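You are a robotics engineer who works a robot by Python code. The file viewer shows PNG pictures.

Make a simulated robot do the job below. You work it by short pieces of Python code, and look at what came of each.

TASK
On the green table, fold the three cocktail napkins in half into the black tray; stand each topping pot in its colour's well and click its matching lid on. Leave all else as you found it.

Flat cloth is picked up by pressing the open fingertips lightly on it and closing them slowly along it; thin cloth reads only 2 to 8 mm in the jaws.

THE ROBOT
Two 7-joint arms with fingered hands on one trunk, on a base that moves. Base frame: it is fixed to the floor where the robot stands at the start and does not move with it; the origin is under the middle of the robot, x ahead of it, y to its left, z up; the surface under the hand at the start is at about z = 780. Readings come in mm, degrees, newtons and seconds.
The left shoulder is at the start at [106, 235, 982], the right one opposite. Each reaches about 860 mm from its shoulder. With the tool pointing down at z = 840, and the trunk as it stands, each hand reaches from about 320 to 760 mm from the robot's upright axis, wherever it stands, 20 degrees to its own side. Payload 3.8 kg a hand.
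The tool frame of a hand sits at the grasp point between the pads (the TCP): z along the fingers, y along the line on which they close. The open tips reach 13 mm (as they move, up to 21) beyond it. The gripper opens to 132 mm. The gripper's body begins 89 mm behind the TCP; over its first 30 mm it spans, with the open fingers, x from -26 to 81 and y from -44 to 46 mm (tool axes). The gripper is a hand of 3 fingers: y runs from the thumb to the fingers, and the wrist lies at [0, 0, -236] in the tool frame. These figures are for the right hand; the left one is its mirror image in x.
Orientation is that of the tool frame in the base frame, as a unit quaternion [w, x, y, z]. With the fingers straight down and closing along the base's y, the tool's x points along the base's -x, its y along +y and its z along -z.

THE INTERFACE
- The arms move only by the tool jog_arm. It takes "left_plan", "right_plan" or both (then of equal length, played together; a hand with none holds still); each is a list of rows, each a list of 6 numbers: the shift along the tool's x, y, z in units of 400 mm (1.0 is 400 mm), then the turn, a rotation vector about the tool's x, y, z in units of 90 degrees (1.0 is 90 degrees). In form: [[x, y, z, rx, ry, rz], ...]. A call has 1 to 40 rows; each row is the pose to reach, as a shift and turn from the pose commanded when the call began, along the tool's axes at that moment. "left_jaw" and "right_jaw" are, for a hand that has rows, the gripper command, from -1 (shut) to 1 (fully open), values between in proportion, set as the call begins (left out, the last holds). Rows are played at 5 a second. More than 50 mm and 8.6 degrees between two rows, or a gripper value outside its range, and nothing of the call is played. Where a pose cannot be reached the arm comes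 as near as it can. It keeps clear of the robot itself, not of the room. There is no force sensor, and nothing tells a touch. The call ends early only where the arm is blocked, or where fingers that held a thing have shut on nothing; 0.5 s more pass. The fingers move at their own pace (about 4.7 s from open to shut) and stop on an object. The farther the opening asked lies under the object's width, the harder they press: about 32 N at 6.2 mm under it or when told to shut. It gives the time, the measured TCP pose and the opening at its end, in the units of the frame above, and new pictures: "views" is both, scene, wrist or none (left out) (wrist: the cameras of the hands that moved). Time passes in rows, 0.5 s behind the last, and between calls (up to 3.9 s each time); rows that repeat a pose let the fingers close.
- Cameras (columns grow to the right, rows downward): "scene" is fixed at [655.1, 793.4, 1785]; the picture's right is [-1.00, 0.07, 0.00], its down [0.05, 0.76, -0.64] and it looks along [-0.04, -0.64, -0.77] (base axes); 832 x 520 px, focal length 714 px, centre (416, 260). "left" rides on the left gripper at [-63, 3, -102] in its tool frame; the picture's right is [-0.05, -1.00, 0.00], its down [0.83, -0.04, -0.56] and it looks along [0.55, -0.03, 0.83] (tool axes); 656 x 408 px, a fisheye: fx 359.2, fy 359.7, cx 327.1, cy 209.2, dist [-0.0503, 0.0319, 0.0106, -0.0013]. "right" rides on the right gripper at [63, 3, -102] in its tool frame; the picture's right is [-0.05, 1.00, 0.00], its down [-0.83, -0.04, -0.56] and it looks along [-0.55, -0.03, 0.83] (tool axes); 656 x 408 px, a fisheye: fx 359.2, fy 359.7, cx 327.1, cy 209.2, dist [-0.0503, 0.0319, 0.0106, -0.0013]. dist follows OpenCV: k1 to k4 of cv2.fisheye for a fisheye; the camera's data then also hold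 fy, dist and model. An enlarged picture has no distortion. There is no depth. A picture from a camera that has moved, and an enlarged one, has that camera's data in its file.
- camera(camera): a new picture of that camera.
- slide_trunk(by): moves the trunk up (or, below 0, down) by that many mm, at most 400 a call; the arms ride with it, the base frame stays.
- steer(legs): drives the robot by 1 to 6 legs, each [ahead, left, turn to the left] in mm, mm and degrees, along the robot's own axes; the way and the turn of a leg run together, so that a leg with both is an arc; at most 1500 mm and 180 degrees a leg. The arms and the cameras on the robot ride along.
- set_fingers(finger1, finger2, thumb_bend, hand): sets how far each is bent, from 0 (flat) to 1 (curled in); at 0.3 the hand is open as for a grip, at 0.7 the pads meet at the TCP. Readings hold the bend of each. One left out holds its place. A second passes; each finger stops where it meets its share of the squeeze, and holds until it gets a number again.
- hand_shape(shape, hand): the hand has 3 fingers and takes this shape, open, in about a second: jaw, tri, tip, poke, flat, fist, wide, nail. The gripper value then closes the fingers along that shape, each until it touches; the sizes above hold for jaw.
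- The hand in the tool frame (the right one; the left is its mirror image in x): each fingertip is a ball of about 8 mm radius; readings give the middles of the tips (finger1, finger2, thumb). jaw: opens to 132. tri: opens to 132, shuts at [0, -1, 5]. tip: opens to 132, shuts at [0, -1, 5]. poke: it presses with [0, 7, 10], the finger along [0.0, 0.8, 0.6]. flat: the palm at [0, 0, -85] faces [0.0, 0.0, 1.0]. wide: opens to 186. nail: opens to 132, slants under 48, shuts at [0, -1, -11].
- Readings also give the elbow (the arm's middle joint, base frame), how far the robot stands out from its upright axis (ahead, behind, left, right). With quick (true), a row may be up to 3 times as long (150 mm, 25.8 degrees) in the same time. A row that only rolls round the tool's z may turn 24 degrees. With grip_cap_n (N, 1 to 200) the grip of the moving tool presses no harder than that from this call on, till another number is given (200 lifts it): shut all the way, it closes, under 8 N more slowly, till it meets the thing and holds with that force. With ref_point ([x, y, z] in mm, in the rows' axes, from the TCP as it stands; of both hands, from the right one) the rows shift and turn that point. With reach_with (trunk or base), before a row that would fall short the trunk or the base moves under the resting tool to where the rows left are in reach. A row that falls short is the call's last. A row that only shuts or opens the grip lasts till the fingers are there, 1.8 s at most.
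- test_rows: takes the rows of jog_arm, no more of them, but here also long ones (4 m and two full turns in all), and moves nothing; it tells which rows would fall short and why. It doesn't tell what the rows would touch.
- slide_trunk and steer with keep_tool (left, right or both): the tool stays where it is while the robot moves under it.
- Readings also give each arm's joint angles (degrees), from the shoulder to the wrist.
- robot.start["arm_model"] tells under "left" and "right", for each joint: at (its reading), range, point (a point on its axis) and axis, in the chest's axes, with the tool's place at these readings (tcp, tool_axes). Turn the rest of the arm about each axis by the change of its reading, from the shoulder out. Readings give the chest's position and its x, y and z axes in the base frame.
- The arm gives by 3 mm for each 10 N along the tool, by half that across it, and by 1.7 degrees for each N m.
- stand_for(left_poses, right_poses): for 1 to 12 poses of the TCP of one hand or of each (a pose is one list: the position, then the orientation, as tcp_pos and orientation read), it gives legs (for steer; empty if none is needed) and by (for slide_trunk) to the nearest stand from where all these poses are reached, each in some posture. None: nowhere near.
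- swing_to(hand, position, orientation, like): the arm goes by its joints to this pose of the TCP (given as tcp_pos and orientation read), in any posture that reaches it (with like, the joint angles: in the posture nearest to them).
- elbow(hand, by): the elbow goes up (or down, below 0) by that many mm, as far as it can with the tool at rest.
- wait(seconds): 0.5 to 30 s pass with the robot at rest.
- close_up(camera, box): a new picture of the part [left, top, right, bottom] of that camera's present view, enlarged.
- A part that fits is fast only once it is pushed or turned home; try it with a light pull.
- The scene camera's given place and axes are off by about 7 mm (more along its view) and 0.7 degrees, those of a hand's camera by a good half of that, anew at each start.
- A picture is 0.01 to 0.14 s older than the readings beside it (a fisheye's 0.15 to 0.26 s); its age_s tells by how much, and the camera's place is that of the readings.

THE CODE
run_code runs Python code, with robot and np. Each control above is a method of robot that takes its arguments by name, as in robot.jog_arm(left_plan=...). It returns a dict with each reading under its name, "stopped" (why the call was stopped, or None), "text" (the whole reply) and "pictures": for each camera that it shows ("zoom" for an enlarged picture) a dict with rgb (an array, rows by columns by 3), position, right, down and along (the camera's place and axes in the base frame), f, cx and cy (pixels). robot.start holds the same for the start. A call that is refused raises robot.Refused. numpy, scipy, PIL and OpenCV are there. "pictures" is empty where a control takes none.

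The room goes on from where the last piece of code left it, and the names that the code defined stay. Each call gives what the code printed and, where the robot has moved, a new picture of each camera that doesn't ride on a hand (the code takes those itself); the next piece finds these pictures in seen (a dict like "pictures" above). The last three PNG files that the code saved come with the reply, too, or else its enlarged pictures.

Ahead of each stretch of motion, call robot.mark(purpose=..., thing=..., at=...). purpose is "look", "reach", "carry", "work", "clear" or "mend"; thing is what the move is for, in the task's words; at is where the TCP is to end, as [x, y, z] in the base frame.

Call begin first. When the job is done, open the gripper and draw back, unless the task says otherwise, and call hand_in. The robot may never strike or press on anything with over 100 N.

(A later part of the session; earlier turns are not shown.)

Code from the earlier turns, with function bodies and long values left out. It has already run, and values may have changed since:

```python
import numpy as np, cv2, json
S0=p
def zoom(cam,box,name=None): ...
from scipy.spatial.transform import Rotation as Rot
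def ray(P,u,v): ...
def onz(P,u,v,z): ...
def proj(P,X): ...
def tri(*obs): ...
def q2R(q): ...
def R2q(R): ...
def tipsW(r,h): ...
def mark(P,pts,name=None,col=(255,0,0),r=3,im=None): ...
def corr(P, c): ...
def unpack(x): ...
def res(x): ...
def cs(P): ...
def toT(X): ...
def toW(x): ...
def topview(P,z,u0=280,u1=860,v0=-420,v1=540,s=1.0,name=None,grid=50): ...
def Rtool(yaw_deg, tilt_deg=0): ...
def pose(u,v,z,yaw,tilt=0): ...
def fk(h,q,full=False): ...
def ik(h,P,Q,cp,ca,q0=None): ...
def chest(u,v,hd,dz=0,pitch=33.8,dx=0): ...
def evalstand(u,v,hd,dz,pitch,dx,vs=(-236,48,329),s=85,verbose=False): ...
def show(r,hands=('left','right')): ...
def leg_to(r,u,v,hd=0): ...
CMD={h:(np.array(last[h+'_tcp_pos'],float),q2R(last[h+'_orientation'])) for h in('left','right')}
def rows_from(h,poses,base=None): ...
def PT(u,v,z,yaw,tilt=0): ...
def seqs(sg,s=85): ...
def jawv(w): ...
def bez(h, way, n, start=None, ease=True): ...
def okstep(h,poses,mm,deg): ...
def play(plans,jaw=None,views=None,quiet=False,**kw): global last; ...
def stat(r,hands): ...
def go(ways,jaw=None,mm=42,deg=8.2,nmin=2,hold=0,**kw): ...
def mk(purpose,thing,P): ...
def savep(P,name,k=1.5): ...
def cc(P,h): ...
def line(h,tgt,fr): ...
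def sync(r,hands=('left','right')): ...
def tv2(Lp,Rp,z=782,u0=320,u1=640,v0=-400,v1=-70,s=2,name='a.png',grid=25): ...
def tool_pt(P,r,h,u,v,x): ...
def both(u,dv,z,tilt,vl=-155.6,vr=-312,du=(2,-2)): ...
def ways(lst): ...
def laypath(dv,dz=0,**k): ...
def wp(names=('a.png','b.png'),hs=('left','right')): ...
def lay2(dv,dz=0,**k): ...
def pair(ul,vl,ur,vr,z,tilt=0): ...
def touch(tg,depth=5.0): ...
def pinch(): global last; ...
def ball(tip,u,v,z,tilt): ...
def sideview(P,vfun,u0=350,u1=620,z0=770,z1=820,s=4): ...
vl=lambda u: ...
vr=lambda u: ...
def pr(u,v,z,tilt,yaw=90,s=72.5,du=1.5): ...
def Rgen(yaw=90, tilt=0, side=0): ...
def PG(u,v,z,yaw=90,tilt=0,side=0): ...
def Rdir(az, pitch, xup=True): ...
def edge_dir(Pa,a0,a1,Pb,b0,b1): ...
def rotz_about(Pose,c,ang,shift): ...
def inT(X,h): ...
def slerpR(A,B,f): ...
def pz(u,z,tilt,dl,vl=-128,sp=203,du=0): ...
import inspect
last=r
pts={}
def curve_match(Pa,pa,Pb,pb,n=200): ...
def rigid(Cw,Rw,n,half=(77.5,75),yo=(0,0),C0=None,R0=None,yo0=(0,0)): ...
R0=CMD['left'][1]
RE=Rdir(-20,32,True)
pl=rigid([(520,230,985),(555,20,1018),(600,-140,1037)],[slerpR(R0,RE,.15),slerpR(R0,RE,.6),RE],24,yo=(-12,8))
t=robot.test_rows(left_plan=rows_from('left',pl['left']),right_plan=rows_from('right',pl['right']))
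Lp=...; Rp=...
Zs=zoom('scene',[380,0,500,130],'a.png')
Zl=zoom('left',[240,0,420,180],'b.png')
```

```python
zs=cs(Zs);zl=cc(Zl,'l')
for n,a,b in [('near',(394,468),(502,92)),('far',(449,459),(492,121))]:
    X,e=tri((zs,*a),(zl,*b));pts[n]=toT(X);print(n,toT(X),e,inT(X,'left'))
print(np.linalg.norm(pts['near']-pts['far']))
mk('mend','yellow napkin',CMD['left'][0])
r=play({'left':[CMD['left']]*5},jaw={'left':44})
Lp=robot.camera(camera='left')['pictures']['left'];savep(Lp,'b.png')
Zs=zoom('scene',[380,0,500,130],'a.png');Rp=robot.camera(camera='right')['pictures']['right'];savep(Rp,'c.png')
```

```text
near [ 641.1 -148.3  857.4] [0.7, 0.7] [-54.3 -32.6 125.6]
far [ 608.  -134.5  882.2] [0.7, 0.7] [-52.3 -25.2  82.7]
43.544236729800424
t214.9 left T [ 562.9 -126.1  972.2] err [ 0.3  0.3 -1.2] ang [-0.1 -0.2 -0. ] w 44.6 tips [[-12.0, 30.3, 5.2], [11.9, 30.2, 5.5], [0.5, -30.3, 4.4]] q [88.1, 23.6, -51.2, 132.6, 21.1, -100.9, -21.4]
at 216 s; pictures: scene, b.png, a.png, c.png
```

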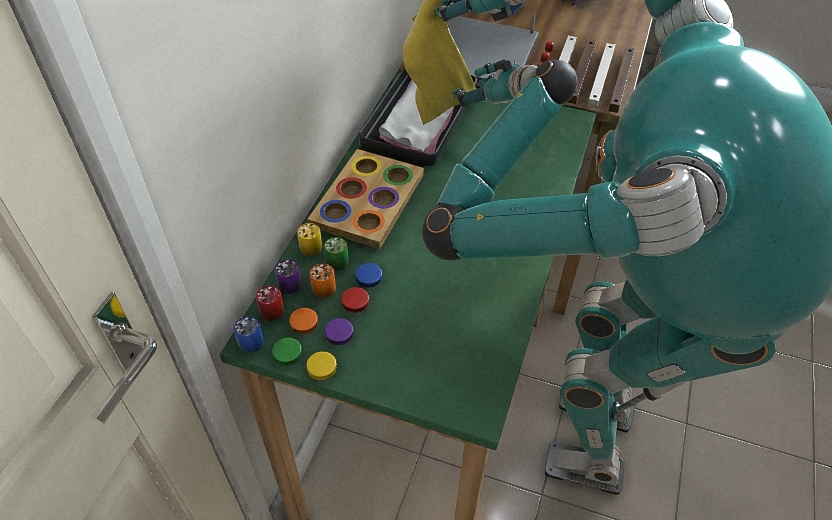

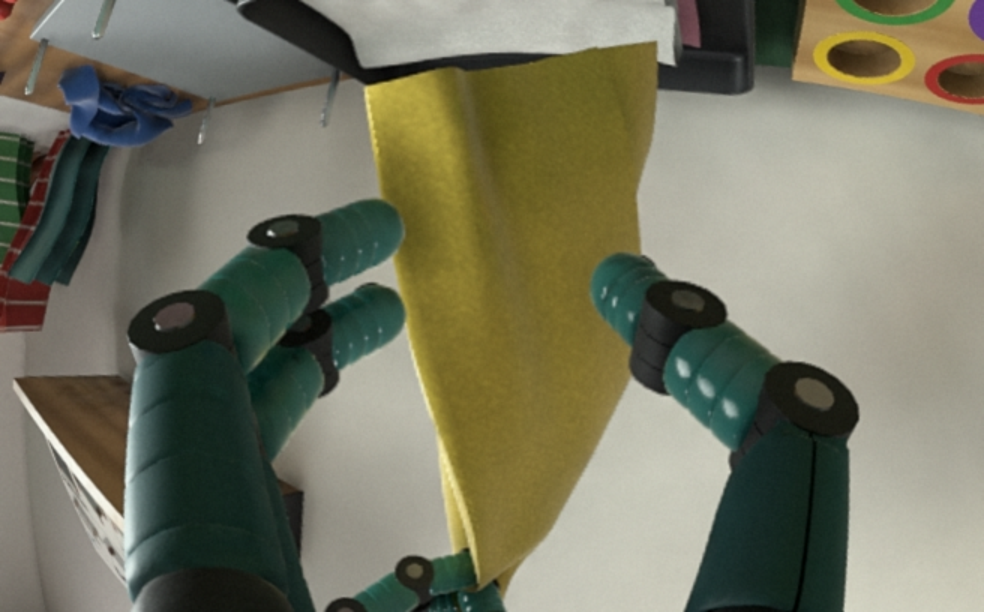

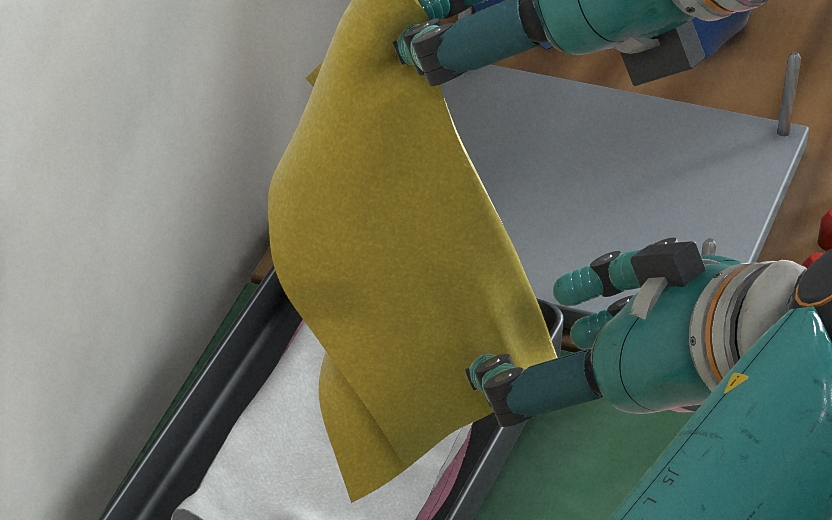

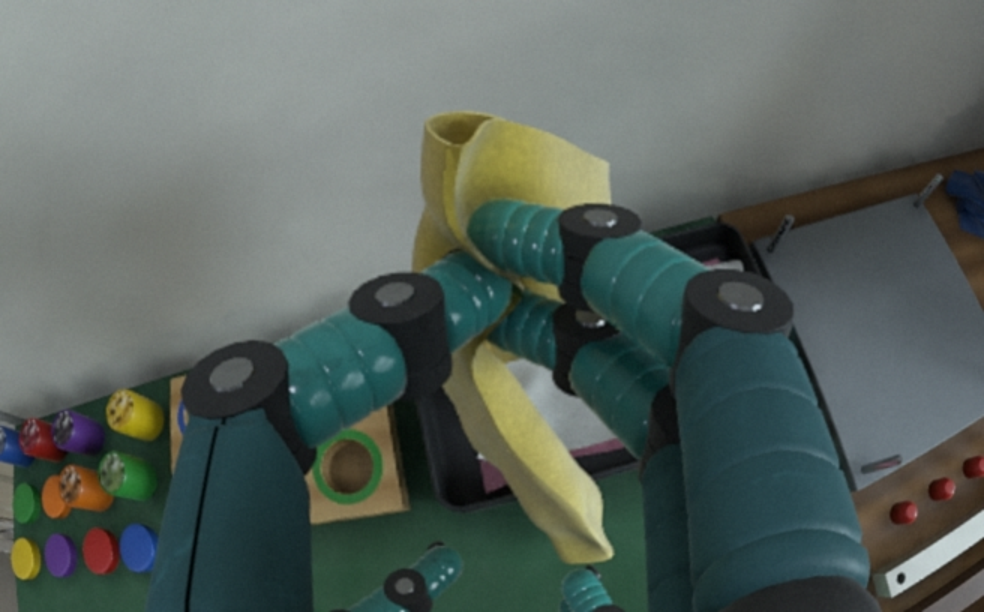

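```python
Zl=zoom('left',[230,0,460,120],'b.png');Zr=zoom('right',[290,210,440,390],'c.png');Zs=zoom('scene',[400,60,490,130],'a.png')
```

```text
at 217 s; pictures: b.png, c.png, a.png
```

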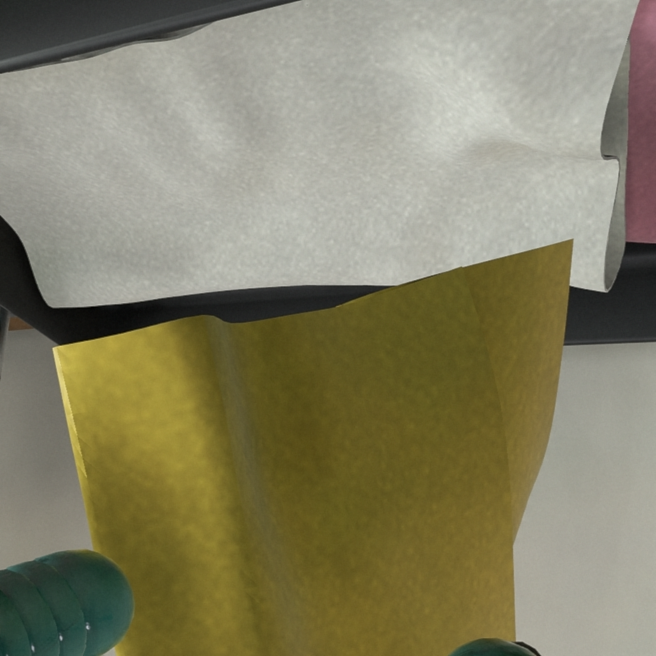

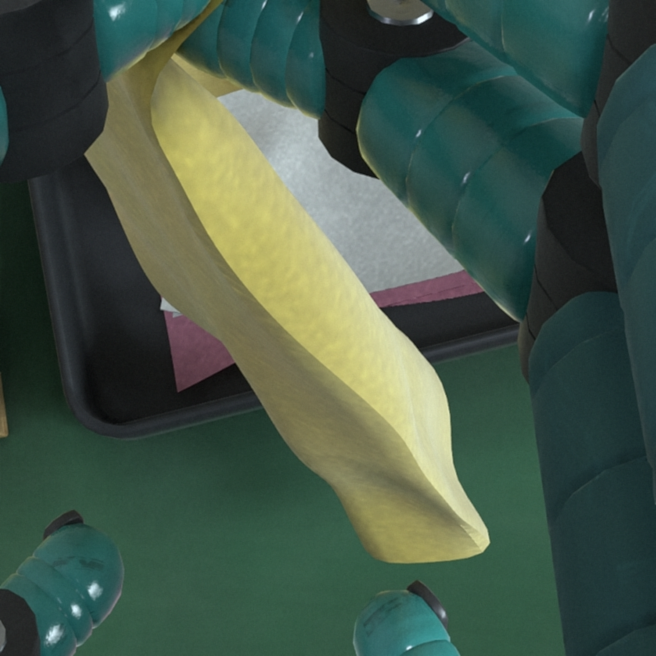

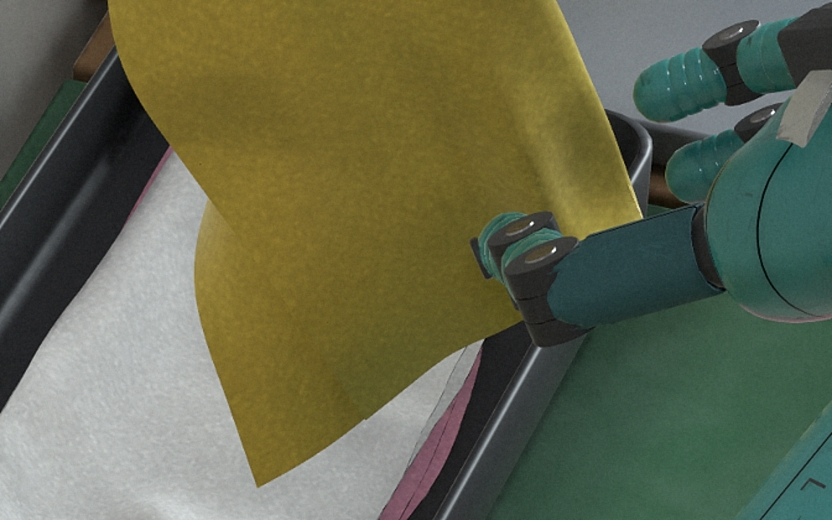

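```python
zs=cs(Zs);zl=cc(Zl,'l');zr=cc(Zr,'r')
for n,a,b in [('near',(258,487),(573,239)),('far',(366,420),(463,267))]:
    X,e=tri((zs,*a),(zl,*b));pts[n]=toT(X);print(n,toT(X),e,inT(X,'left'))
print(np.linalg.norm(pts['near']-pts['far']))
X,e=tri((zr,488,543),(zl,54,348));pts['apex']=toT(X);print('apex',toT(X),e,inT(X,'left'))
X,e=tri((zr,385,561),(zl,207,316));pts['bulge']=toT(X);print('bulge',toT(X),e,inT(X,'left'))
for n in('near','far'): print(n,np.linalg.norm(pts[n]-pts['apex']),np.linalg.norm(pts[n]-toT(last['right_tcp_pos'])))
print('apex-R',np.linalg.norm(pts['apex']-toT(last['right_tcp_pos'])))
Zs3=zoom('scene',[400,0,470,45],'a.png');Zr3=zoom('right',[260,50,430,200],'b.png')
```

```text
near [ 653.4 -115.2  857.3] [0.3, 0.3] [-54.4 -67.2 118.5]
far [ 627.8 -130.6  875.5] [0.5, 0.5] [-48.9 -39.2  98.2]
35.00813658564629
apex [ 568.5 -180.4  915.1] [0.6, 0.6] [-35.8  37.6  59.5]
bulge [ 572.3 -154.9  909.2] [2.2, 2.2] [-43.5  13.1  53.1]
near 121.70562775205609 245.45278832291297
far 87.0109652769721 225.2024072374993
apex-R 199.07343833986704
at 217 s; pictures: a.png, b.png
```

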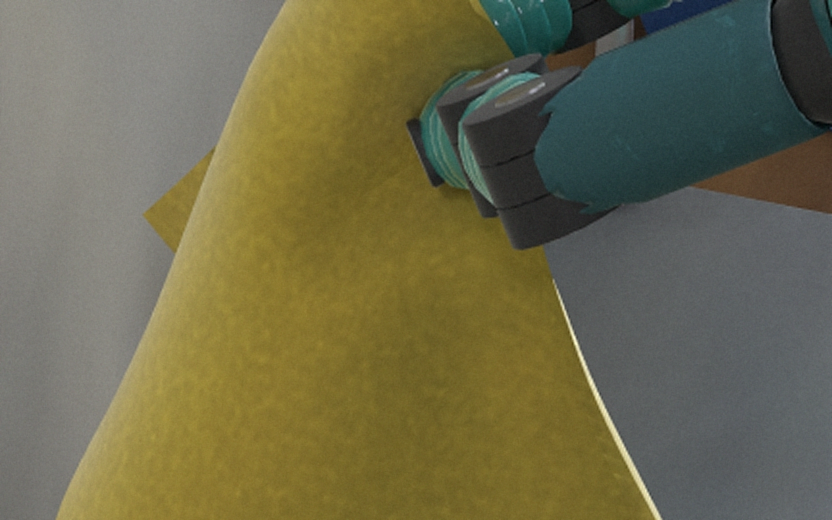

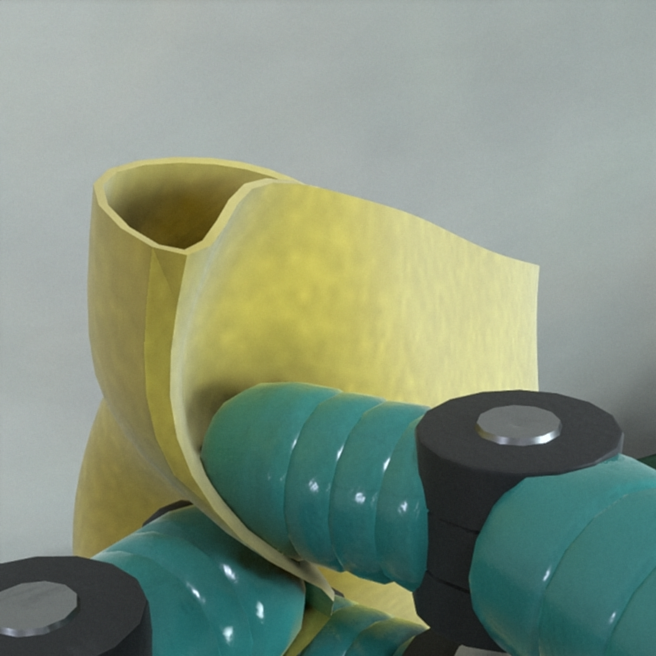

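```python
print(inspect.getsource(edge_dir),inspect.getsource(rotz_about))
e1=edge_dir(zs,(258,487),(366,420),zl,(573,239),(463,267));e2=edge_dir(zs,(258,487),(215,370),zl,(573,239),(558,380))
print(np.round(e1,2),np.round(e2,2),np.degrees(np.arccos(e1@e2)))
for o in curve_match(zs,[(245,452),(230,412),(215,370),(200,320),(195,275),(200,235)],zl,[(573,239),(566,310),(558,380),(545,455),(528,505),(514,545)]): print(o)
X,e=tri((cs(Zs3),143,214),(cc(Zr3,'r'),539,264));print('near right corner',toT(X),e,inT(X,'right'))
```

```text
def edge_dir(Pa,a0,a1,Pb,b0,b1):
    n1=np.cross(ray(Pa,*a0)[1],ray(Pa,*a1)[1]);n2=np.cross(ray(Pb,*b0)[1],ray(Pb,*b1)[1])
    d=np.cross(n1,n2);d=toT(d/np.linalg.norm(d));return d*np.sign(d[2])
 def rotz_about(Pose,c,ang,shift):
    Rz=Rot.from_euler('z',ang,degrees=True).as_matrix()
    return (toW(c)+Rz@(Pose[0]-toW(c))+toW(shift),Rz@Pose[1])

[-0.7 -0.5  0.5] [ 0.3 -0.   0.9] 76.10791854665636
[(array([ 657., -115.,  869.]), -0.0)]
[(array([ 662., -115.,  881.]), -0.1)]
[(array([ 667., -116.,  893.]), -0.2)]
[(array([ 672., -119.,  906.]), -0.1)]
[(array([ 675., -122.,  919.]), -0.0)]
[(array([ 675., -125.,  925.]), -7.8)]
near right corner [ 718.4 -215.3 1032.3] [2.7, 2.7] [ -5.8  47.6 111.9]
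at 217 s; pictures: none, as the robot has not moved
```

```python
piv=toT(CMD['right'][0]);C1=pts['near']
for ang,sh,azl,pl_ in [(59,[-45,55,28],-95,10),(64,[-45,55,28],-90,10),(70,[-40,55,28],-84,10),(74,[-35,50,25],-80,12),(54,[-45,55,28],-100,12)]:
    wr=[rotz_about(CMD['right'],piv,ang*f,np.array(sh)*f) for f in (.5,1)]
    Rz=Rot.from_euler('z',ang,degrees=True).as_matrix()
    Cn=rotz_about((toW(C1),np.eye(3)),piv,ang,sh)[0];Gp=Cn+toW(Rz@(13*e1+14*e2))
    RL=Rdir(azl,pl_,True);G=Gp-RL[:,2]*5
    wl=[(toW([525,-60,965]),slerpR(CMD['left'][1],RL,.35)),(G-RL[:,2]*75,RL)]
    pL=bez('left',wl,16);pR=bez('right',wr,16)
    t=robot.test_rows(left_plan=rows_from('left',pL+[(G-RL[:,2]*35,RL),(G,RL)]),right_plan=rows_from('right',pR+[pR[-1]]*2))
    print(ang,toT(Cn),toT(G),t['text'].split('\nleft fing')[0][:400])
```

```text
59 [567.7 -65.1 885.3] [571.  -67.3 906. ] left hand would fall short: row 5, 6, 7, 8, 9, 10, 11, 12 (row 5: joint 4 at its end (1 is at the shoulder); short by 11.0 mm and 4.0 degrees; another posture of the arm reaches the last pose; with reach_with the robot looks for a place from which the rows are in reach)
right hand would fall short: row 8, 9, 10, 11, 12, 13, 14, 15, 16, 17, 18 (row 8: joint 1, 7 at its end (1 is at the shoulder); s
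64 [564.9 -67.3 885.3] [568.4 -69.2 906. ] left hand would fall short: row 5, 6, 7, 8, 9, 10, 11, 12, 13, 14, 15, 16 (row 5: joint 4 at its end (1 is at the shoulder); short by 11.0 mm and 3.0 degrees; another posture of the arm reaches the last pose; with reach_with the robot looks for a place from which the rows are in reach)
right hand would fall short: row 8, 9, 10, 11, 12, 13, 14, 15, 16, 17, 18 (row 8: joint 1, 7 at its end (1 is at 
70 [566.8 -70.4 885.3] [570.4 -71.9 906. ] left hand would fall short: row 5, 6, 7, 8, 9, 10, 11, 12, 13, 14, 15, 16 (row 5: joint 4 at its end (1 is at the shoulder); short by 10.0 mm and 3.0 degrees; another posture of the arm reaches the last pose; with reach_with the robot looks for a place from which the rows are in reach)
right hand would fall short: row 7, 8, 9, 10, 11, 12, 13, 14, 15, 16, 17, 18 (row 7: joint 1, 7 at its end (1 is 
74 [569.9 -77.6 882.3] [573.6 -78.9 903.2] left hand would fall short: row 5, 6, 7, 8, 9, 10, 11, 12, 13, 14, 15, 16 (row 5: joint 4 at its end (1 is at the shoulder); short by 8.0 mm and 2.0 degrees; another posture of the arm reaches the last pose; with reach_with the robot looks for a place from which the rows are in reach)
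right hand would fall short: row 7, 8, 9, 10, 11, 12, 13, 14, 15, 16, 17, 18 (row 7: joint 1, 7 at its end (1 is a
54 [570.7 -63.1 885.3] [573.8 -65.6 906.2] left hand would fall short: row 5, 6, 7, 8, 9 (row 5: joint 4 at its end (1 is at the shoulder); short by 11.0 mm and 4.0 degrees; another posture of the arm reaches the last pose; with reach_with the robot looks for a place from which the rows are in reach)
right hand would fall short: row 8, 9, 10, 11, 12, 13, 14, 15, 16, 17, 18 (row 8: joint 1, 7 at its end (1 is at the shoulder); short by 3.0
at 217 s; pictures: scene
```

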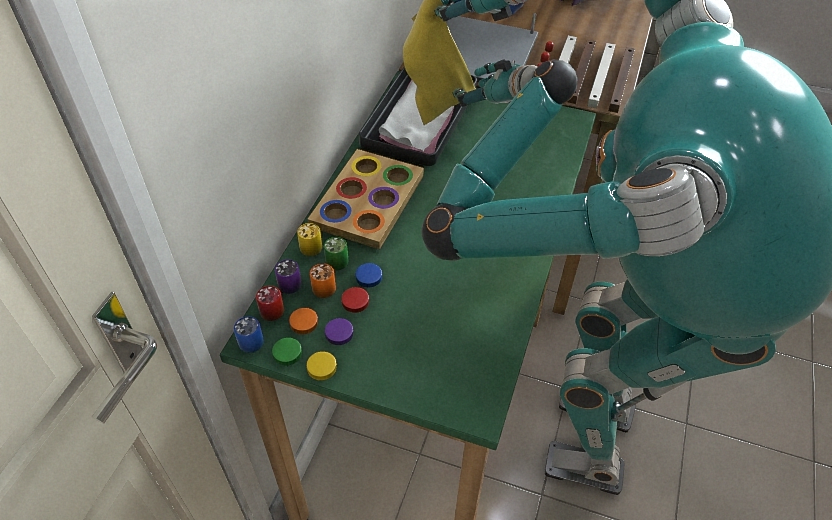

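```python
res=[]
for ang,sh,azl,pl_ in [(25,[-45,55,20],-129,10),(20,[-45,55,20],-134,10),(15,[-45,55,20],-135,10),(30,[-40,55,15],-124,10),(10,[-50,60,20],-140,10)]:
    wr=[rotz_about(CMD['right'],piv,ang*f,np.array(sh)*f**2) for f in (.5,1)]
    Rz=Rot.from_euler('z',ang,degrees=True).as_matrix()
    Cn=rotz_about((toW(C1),np.eye(3)),piv,ang,sh)[0];Gp=Cn+toW(Rz@(13*e1+14*e2))
    RL=Rdir(azl,pl_,True);G=Gp-RL[:,2]*5
    wl=[(toW([565,-50,955]),slerpR(CMD['left'][1],RL,.3)),(toW([600,10,930]),slerpR(CMD['left'][1],RL,.7)),(G-RL[:,2]*70,RL)]
    pL=bez('left',wl,20);pR=bez('right',wr,20)
    t=robot.test_rows(left_plan=rows_from('left',pL+[(G-RL[:,2]*35,RL),(G,RL)]),right_plan=rows_from('right',pR+[pR[-1]]*2))
    print(ang,toT(Cn),toT(G),t['text'].split('\nleft fing')[0][:700])
```

```text
25 [590.7 -57.  877.3] [592.2 -60.7 898. ] every row is in reach
20 [594.3 -57.  877.3] [595.5 -60.8 898. ] every row is in reach
15 [597.9 -57.4 877.3] [598.5 -61.  898. ] left hand would fall short: row 20 (row 20: joint 6 at its end (1 is at the shoulder); short by 4.0 mm and 2.0 degrees; another posture of the arm reaches the last pose; with reach_with the robot looks for a place from which the rows are in reach)
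30 [592.  -57.3 872.3] [593.9 -60.9 893. ] every row is in reach
10 [596.5 -53.  877.3] [596.8 -56.7 898. ] left hand would fall short: row 19, 20, 21 (row 19: joint 6 at its end (1 is at the shoulder); short by 6.0 mm and 2.0 degrees; another posture of the arm reaches the last pose; with reach_with the robot looks for a place from which the rows are in reach)
at 217 s; pictures: scene
```

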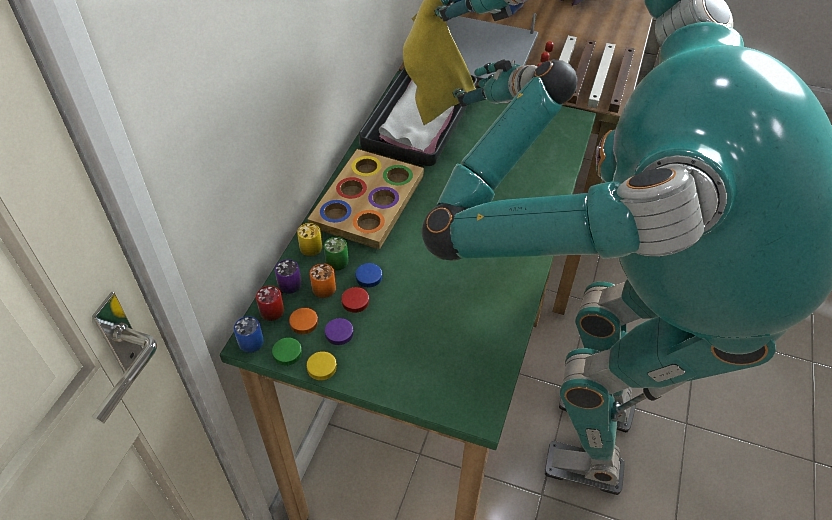

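```python
ang,sh,azl,pl_=30,[-45,50,20],-124,10
wr=[rotz_about(CMD['right'],piv,ang*f,np.array(sh)*f**2) for f in (.5,1)]
Rz=Rot.from_euler('z',ang,degrees=True).as_matrix()
Cn=rotz_about((toW(C1),np.eye(3)),piv,ang,sh)[0];Gp=Cn+toW(Rz@(13*e1+14*e2))
RL=Rdir(azl,pl_,True);G=Gp-RL[:,2]*5
wl=[(toW([565,-50,955]),slerpR(CMD['left'][1],RL,.3)),(toW([598,5,930]),slerpR(CMD['left'][1],RL,.7)),(G-RL[:,2]*62,RL)]
pL=bez('left',wl,18);pR=bez('right',wr,18);print(okstep('left',pL,45,8.4))
t=robot.test_rows(left_plan=rows_from('left',pL+[(G-RL[:,2]*35,RL),(G,RL)]),right_plan=rows_from('right',pR+[pR[-1]]*2));print(t['text'][:60])
if t['text'].startswith('every') and okstep('left',pL,45,8.4):
    mk('mend','yellow napkin',G)
    r=play({'left':pL+[pL[-1]]*2,'right':pR+[pR[-1]]*2});print(toT(r['left_elbow']),toT(r['right_elbow']))
    Lp=robot.camera(camera='left')['pictures']['left'];savep(Lp,'a.png')
    c=proj(cs(S0),Cn)[0];Zs=zoom('scene',[int(c[0])-60,max(0,int(c[1])-60),int(c[0])+60,int(c[1])+30],'b.png')
    Zl=zoom('left',[230,60,420,250],'c.png')
    print(proj(cs(Zs),[Cn,Gp]),proj(cc(Zl,'l'),[Cn,Gp]))
```

```text
True
right hand would fall short: row 17, 18, 19, 20 (row 17: joi
at 217 s; pictures: scene
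```

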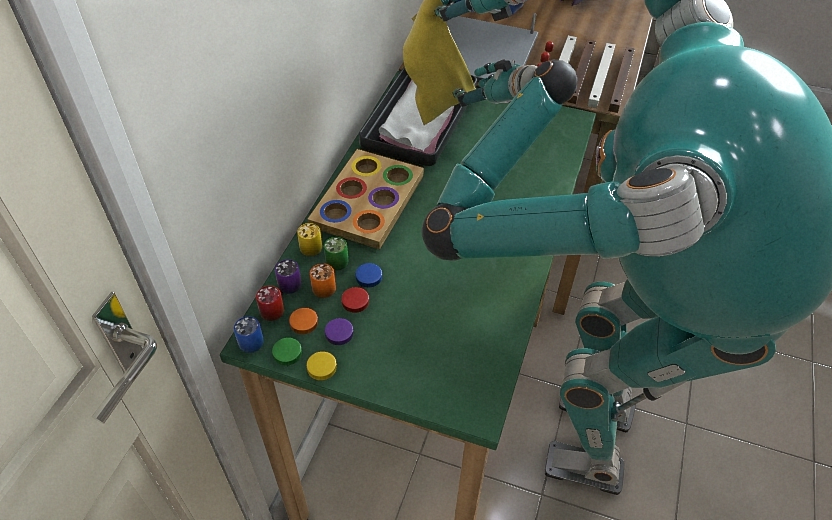

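```python
ang,sh,azl,pl_=25,[-43,55,17],-128,10
wr=[rotz_about(CMD['right'],piv,ang*f,np.array(sh)*f**2) for f in (.5,1)]
Rz=Rot.from_euler('z',ang,degrees=True).as_matrix()
Cn=rotz_about((toW(C1),np.eye(3)),piv,ang,sh)[0];Gp=Cn+toW(Rz@(13*e1+14*e2))
RL=Rdir(azl,pl_,True);G=Gp-RL[:,2]*5
wl=[(toW([565,-50,955]),slerpR(CMD['left'][1],RL,.3)),(toW([598,5,930]),slerpR(CMD['left'][1],RL,.7)),(G-RL[:,2]*62,RL)]
pL=bez('left',wl,19);pR=bez('right',wr,19);print(okstep('left',pL,45,8.4))
t=robot.test_rows(left_plan=rows_from('left',pL+[(G-RL[:,2]*35,RL),(G,RL)]),right_plan=rows_from('right',pR+[pR[-1]]*2));print(t['text'][:60])
if t['text'].startswith('every') and okstep('left',pL,45,8.4):
    mk('mend','yellow napkin',G)
    r=play({'left':pL+[pL[-1]]*2,'right':pR+[pR[-1]]*2});print(toT(r['left_elbow']),toT(r['right_elbow']))
    Lp=robot.camera(camera='left')['pictures']['left'];savep(Lp,'a.png')
    c=proj(cs(S0),Cn)[0];Zs=zoom('scene',[int(c[0])-60,max(0,int(c[1])-60),int(c[0])+60,int(c[1])+30],'b.png')
    Zl=zoom('left',[230,60,420,250],'c.png')
    print(proj(cs(Zs),[Cn,Gp]),proj(cc(Zl,'l'),[Cn,Gp]))
```

```text
True
every row is in reach
left fingertips at the last pose, as n
t222.2 left T [632.  -12.5 904.9] err [ 0.3  0.  -0.9] ang [-0.1  0.   0.2] w 44.5 tips [[-12.0, 30.3, 5.2], [11.9, 30.2, 5.5], [0.5, -30.3, 4.4]] q [101.4, 38.5, -85.5, 46.1, -7.1, 95.2, -18.4]
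t222.2 right T [ 595.6  -97.4 1116.8] err [ 1.2  1.2 -0.8] ang [0. 0. 0.] w 4.2 tips [[11.7, 3.6, 2.7], [-11.4, 3.8, 3.9], [-0.4, -3.3, -0.6]] q [152.2, 75.1, -89.7, 140.3, 66.8, -73.3, -172.5]
[ 511.5  285.  1030.2] [ 384.5 -443.9 1279. ]
[[419.9 348.6]
 [433.5 290.3]] [[313.5 131.2]
 [329.5 261.5]]
at 223 s; pictures: scene, a.png, b.png, c.png
```

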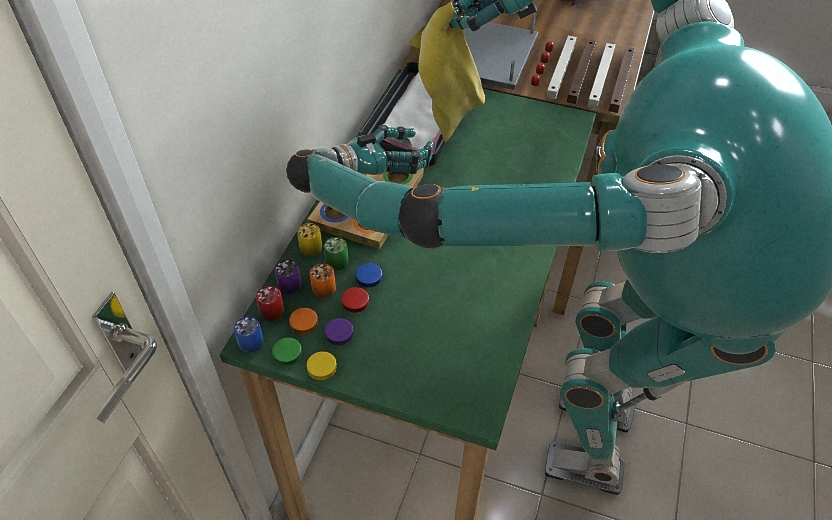

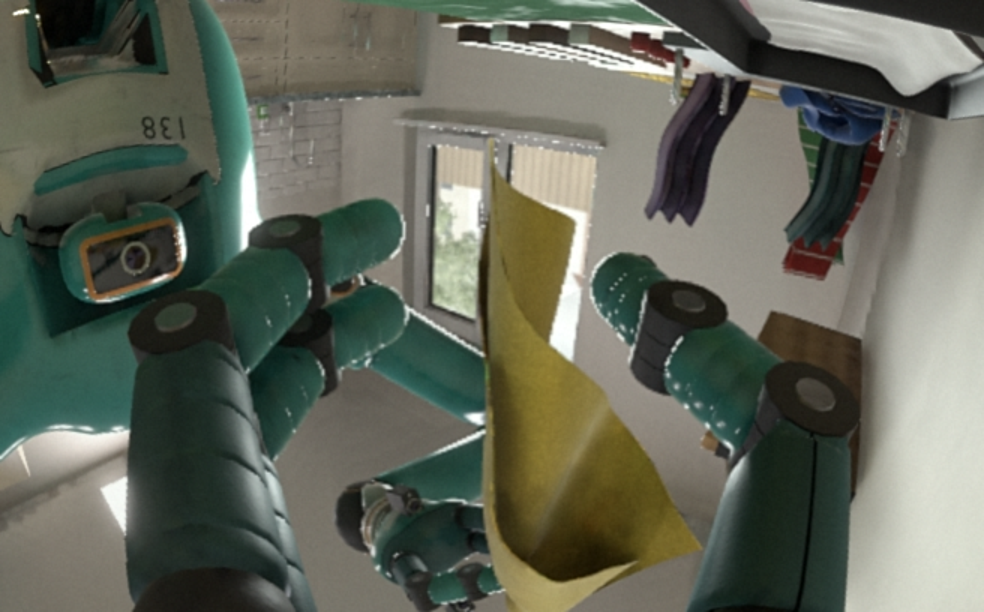

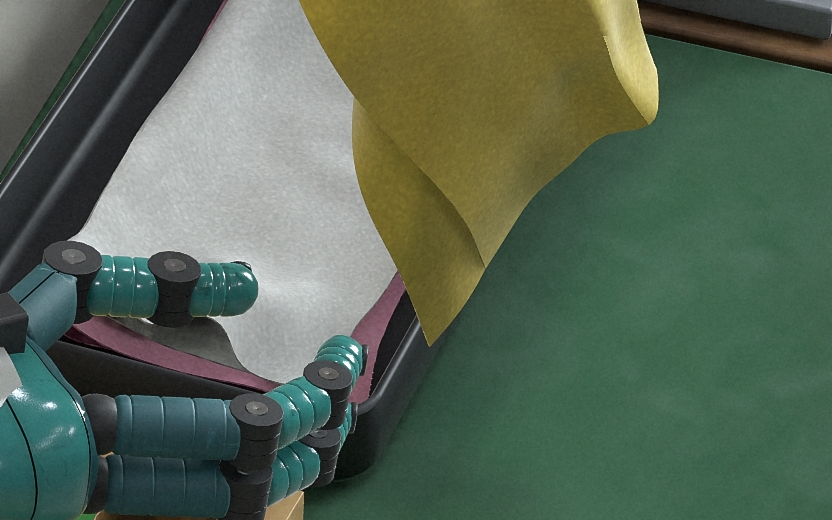

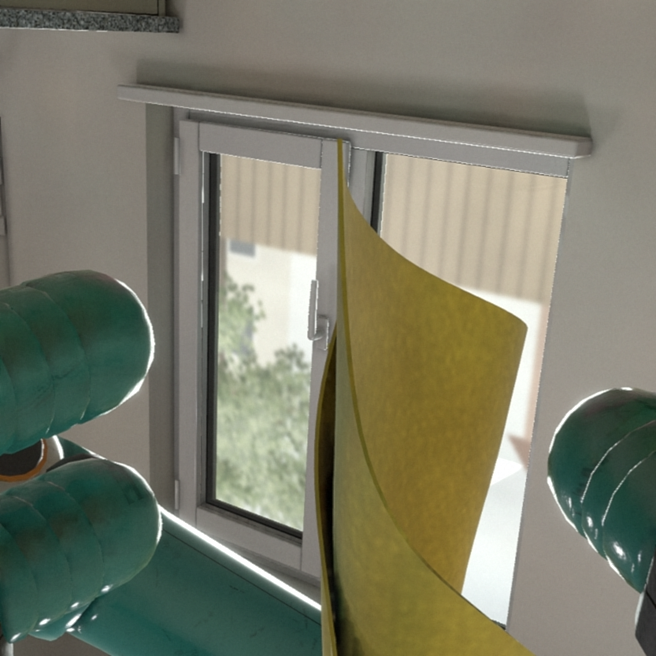

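```python
X,e=tri((cs(Zs),429,346),(cc(Zl,'l'),340,141));print(toT(X),e,inT(X,'left'),toT(Cn))
T_=tipsW(last,'left');print('tips in scene',proj(cs(Zs),T_))
for i,uv in enumerate([(332,452),(340,356),(236,288)]):
    for j in range(3):
        o,d=ray(cs(Zs),*uv);dd=toT(o+d*((T_[j]-o)@d)-T_[j])
        if np.linalg.norm(dd)<12: print(i,j,dd)
Gp=X+toW(Rz@(13*e1+14*e2));offs=np.array(last['left_tcp_pos'])-CMD['left'][0]
G=Gp-RL[:,2]*5-offs;print(toT(G))
```

```text
[592.  -61.7 874.4] [2.2, 2.2] [-19.1   1.2  67.8] [592.7 -57.  874.3]
tips in scene [[326.4 410.8]
 [339.3 350.5]
 [230.1 278.9]]
1 1 [-0.6  1.  -1.3]
2 2 [-2.5  1.1 -2.3]
[593.1 -65.4 895.9]
at 223 s; pictures: none, as the robot has not moved
```

```python
mk('mend','yellow napkin',G)
r=go({'left':[(G,RL)]},mm=16,jaw={'left':26})
r=play({'left':[CMD['left']]*4},jaw={'left':0})
if r['stopped']: sync(r,['left'])
Zl=zoom('left',[230,60,420,250],'c.png');Zs=zoom('scene',[int(c[0])-60,max(0,int(c[1])-60),int(c[0])+60,int(c[1])+30],'b.png')
```

```text
t224.5 left T [594.  -65.1 894.5] err [ 0.8  0.2 -1.4] ang [-0.   0.1  0.2] w 25.8 tips [[-11.7, 21.0, 5.8], [11.8, 20.2, 4.9], [0.7, -22.0, 3.3]] q [100.4, 39.3, -84.8, 60.2, -8.1, 82.0, -16.8]
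t226.3 left T [594.  -65.  894.6] err [ 0.9  0.4 -1.3] ang [-0.1  0.2  0.2] w 0.0 tips [[-11.7, 2.5, 3.7], [11.5, 5.5, 5.2], [0.0, -3.9, 2.0]] q [100.4, 39.3, -84.8, 60.2, -8.0, 82.0, -16.8]
at 227 s; pictures: scene, c.png, b.png
```

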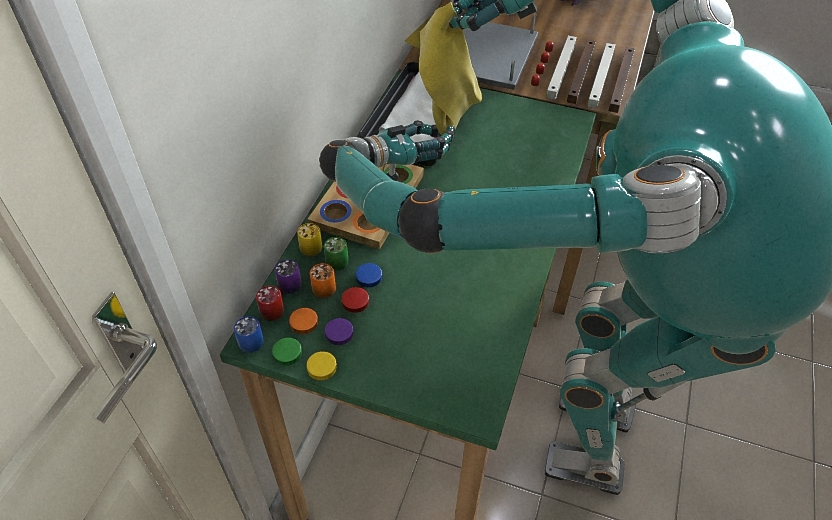

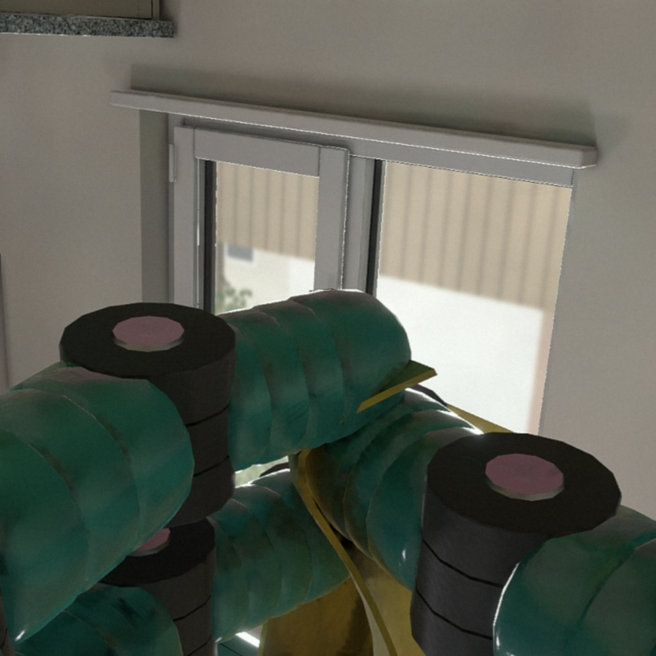

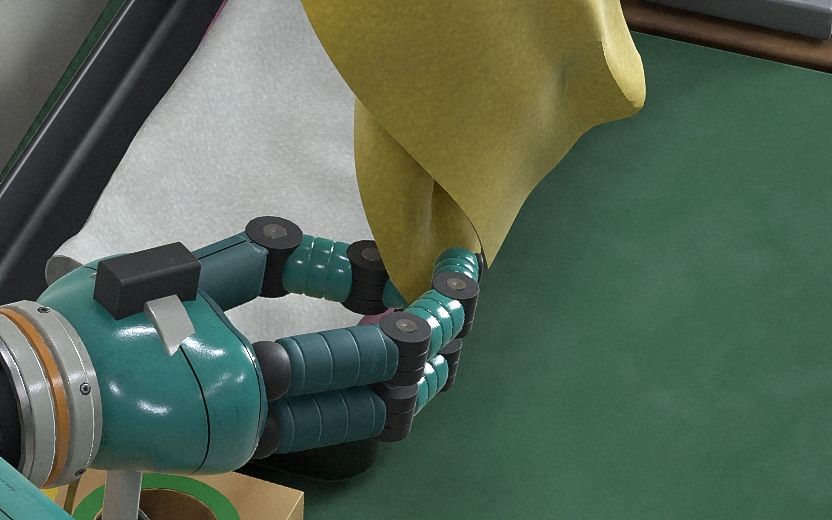

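```python
RLf=Rtool(90,45);RRf=Rtool(90,25)
for zt in (1128,1120,1114):
    wl=[(toW([585,25,960]),slerpR(CMD['left'][1],RLf,.33)),(toW([570,25,1055]),slerpR(CMD['left'][1],RLf,.7)),(toW([562,-15,zt]),RLf)]
    wr=[(toW([590,-135,1085]),slerpR(CMD['right'][1],RRf,.33)),(toW([570,-165,1035]),slerpR(CMD['right'][1],RRf,.7)),(toW([550,-165,990]),RRf)]
    for n in range(16,30):
        pL=bez('left',wl,n);pR=bez('right',wr,n)
        if okstep('left',pL,45,8.4) and okstep('right',pR,45,8.4): break
    print(n,[round(float(np.linalg.norm(a[0]-b[0]))) for a,b in zip(pL,pR)])
    t=robot.test_rows(left_plan=rows_from('left',pL),right_plan=rows_from('right',pR));print(t['text'].split('\nleft fing')[0][:700])
    if t['text'].startswith('every'): break
```

```text
17 [220, 215, 212, 211, 210, 206, 197, 191, 188, 188, 190, 193, 194, 195, 197, 201, 204]
every row is in reach
at 227 s; pictures: scene
```

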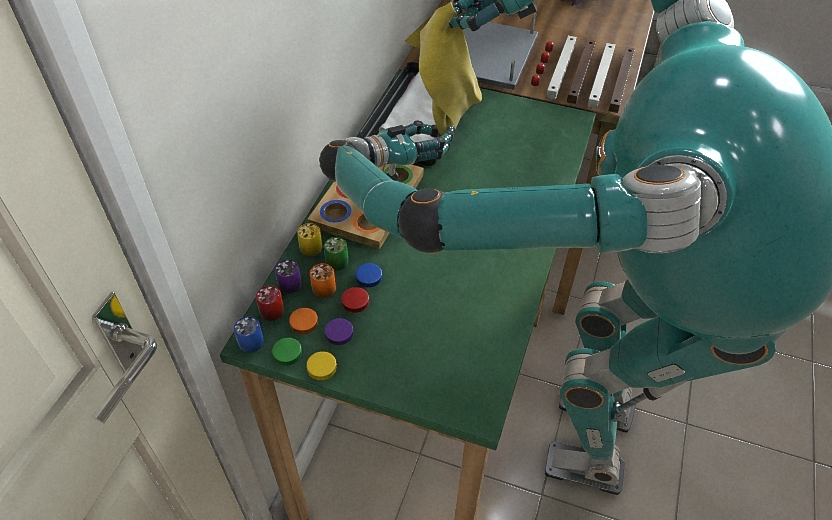

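```python
mk('mend','yellow napkin',wl[-1][0])
pL=bez('left',wl,19);pR=bez('right',wr,19)
r=play({'left':pL,'right':pR});print(toT(r['left_elbow']),toT(r['right_elbow']))
Lp,Rp=wp()
```

```text
t231.3 left T [ 561.6  -14.6 1126.2] err [-0.4  0.4 -1.8] ang [-0.1 -0.   0.2] w 0.0 tips [[-11.8, 1.7, 2.3], [11.5, 5.5, 5.2], [0.2, -1.6, 1.1]] q [163.6, 50.8, -91.1, 121.0, -88.6, 83.6, 103.8]
t231.3 right T [ 551.5 -164.3  988.8] err [ 1.5  0.7 -1.2] ang [0.  0.1 0.2] w 3.4 tips [[12.0, 6.2, 2.6], [-12.0, 3.1, 3.5], [-0.4, -3.3, -0.6]] q [141.2, 76.5, -90.8, 136.1, 91.0, -78.7, -90.0]
[ 400.2  279.4 1344.9] [ 401.6 -456.3 1243.1]
at 232 s; pictures: scene, a.png, b.png
```

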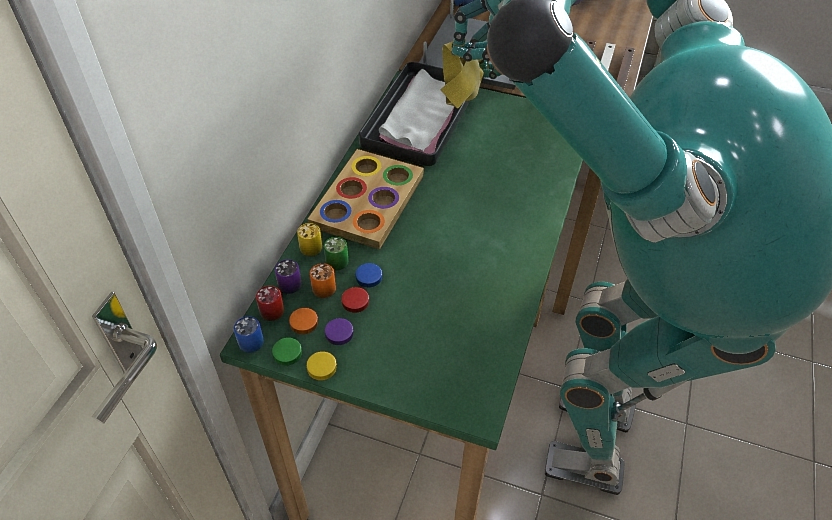

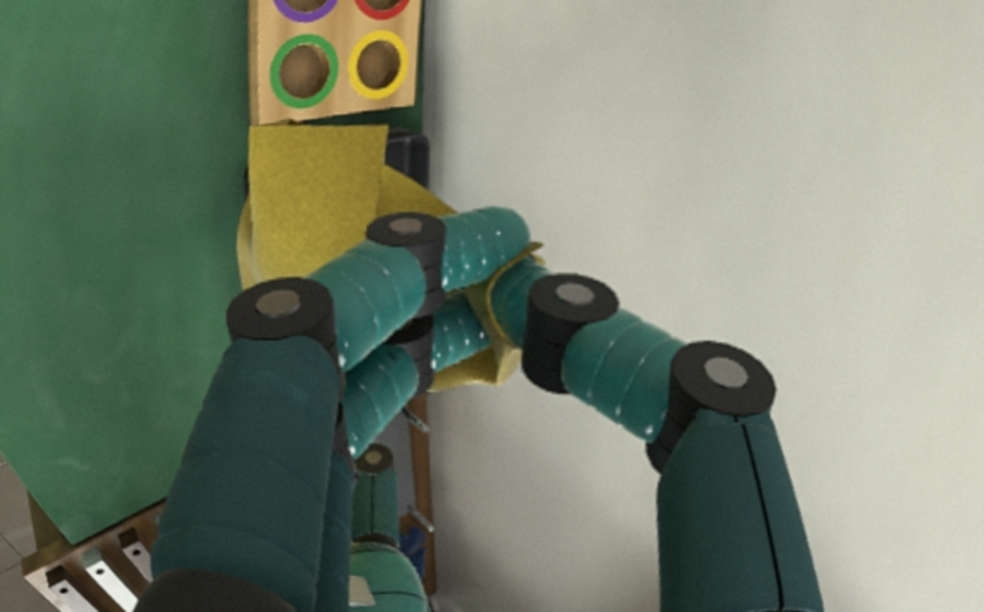

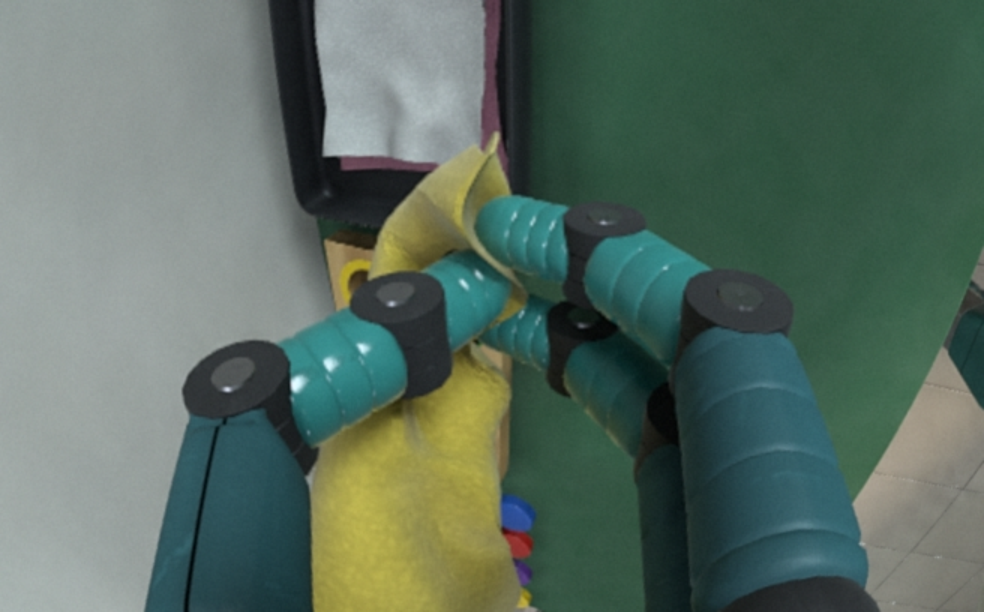

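```python
RR2=Rdir(75,20,False)
wr=[(toW([540,-195,975]),slerpR(CMD['right'][1],RR2,.3)),(toW([520,-170,900]),RR2)]
for n in range(10,30):
    pR=bez('right',wr,n)
    if okstep('right',pR,45,8.4): break
pR=[CMD['right']]*3+pR+[pR[-1]]*2
t=robot.test_rows(right_plan=rows_from('right',pR));print(n,t['text'].split('\nleft fing')[0][:500])
if t['text'].startswith('every'):
    mk('mend','yellow napkin',wr[-1][0])
    r=play({'right':pR},jaw={'right':44});print(toT(r['right_elbow']))
    Lp,Rp=wp()
```

```text
11 every row is in reach
right fingertips at the last pose, as now bent (base frame): [[410.0, -355.0, 887.0], [418.0, -350.0, 909.0], [417.0, -360.0, 900.0]]
t238.5 right T [ 521.2 -169.3  899.5] err [ 1.2  0.7 -0.5] ang [ 0.  -0.   0.1] w 44.0 tips [[12.8, 30.5, 5.0], [-12.3, 30.2, 5.0], [0.6, -30.1, 3.7]] q [21.0, 54.9, 8.5, 128.5, 107.0, -58.6, -135.4]
[ 216.4 -518.5  879. ]
at 239 s; pictures: scene, a.png, b.png
```

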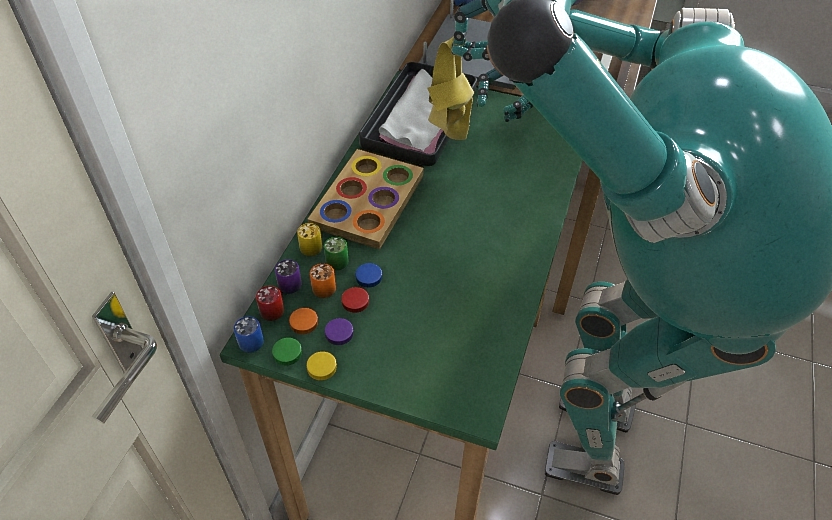

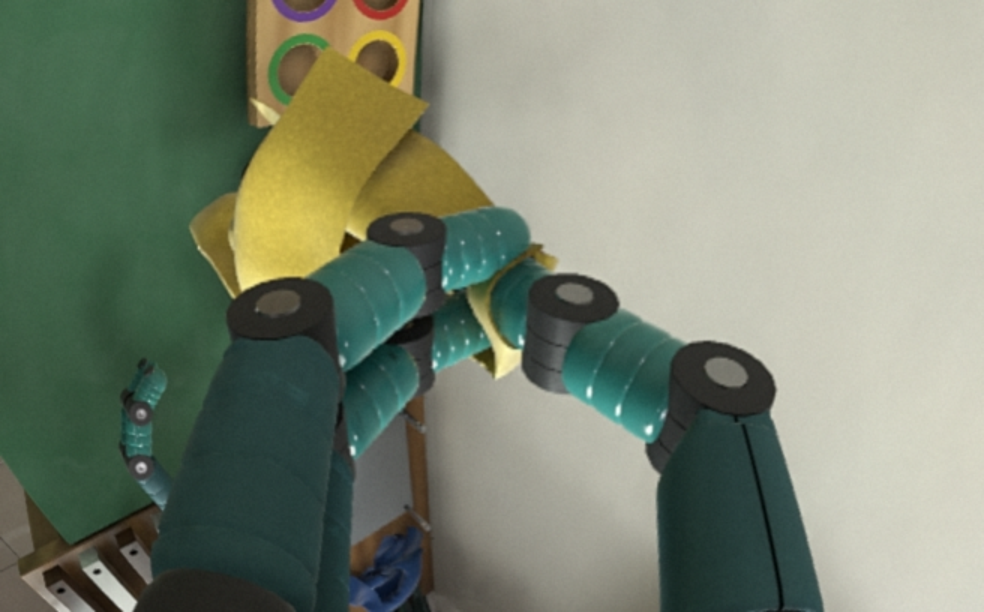

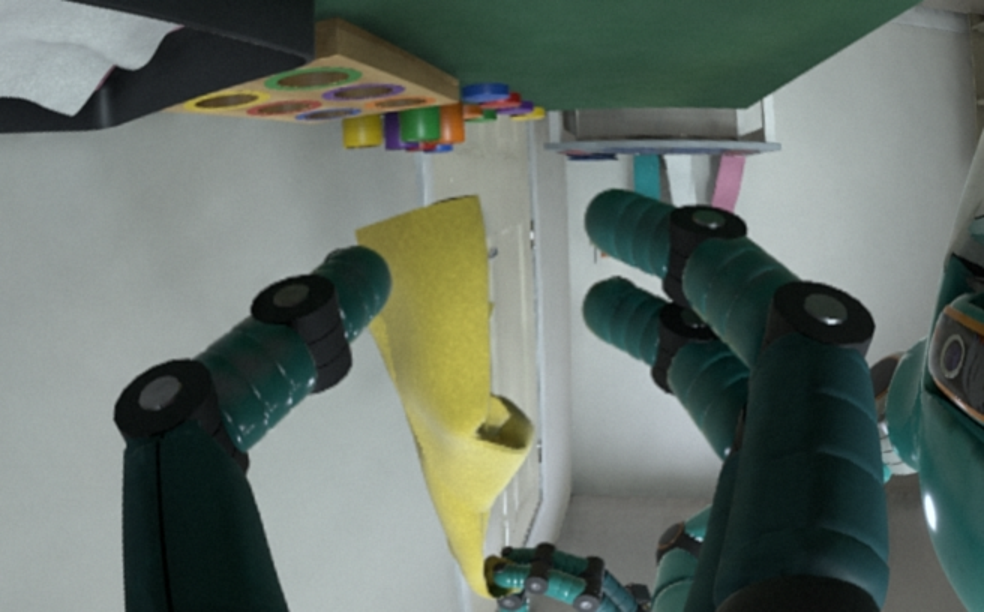

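```python
Zs=zoom('scene',[410,35,500,145],'a.png');Zl=zoom('left',[110,10,390,290],'b.png');Zr=zoom('right',[190,120,470,408],'c.png')
```

```text
at 241 s; pictures: a.png, b.png, c.png
```

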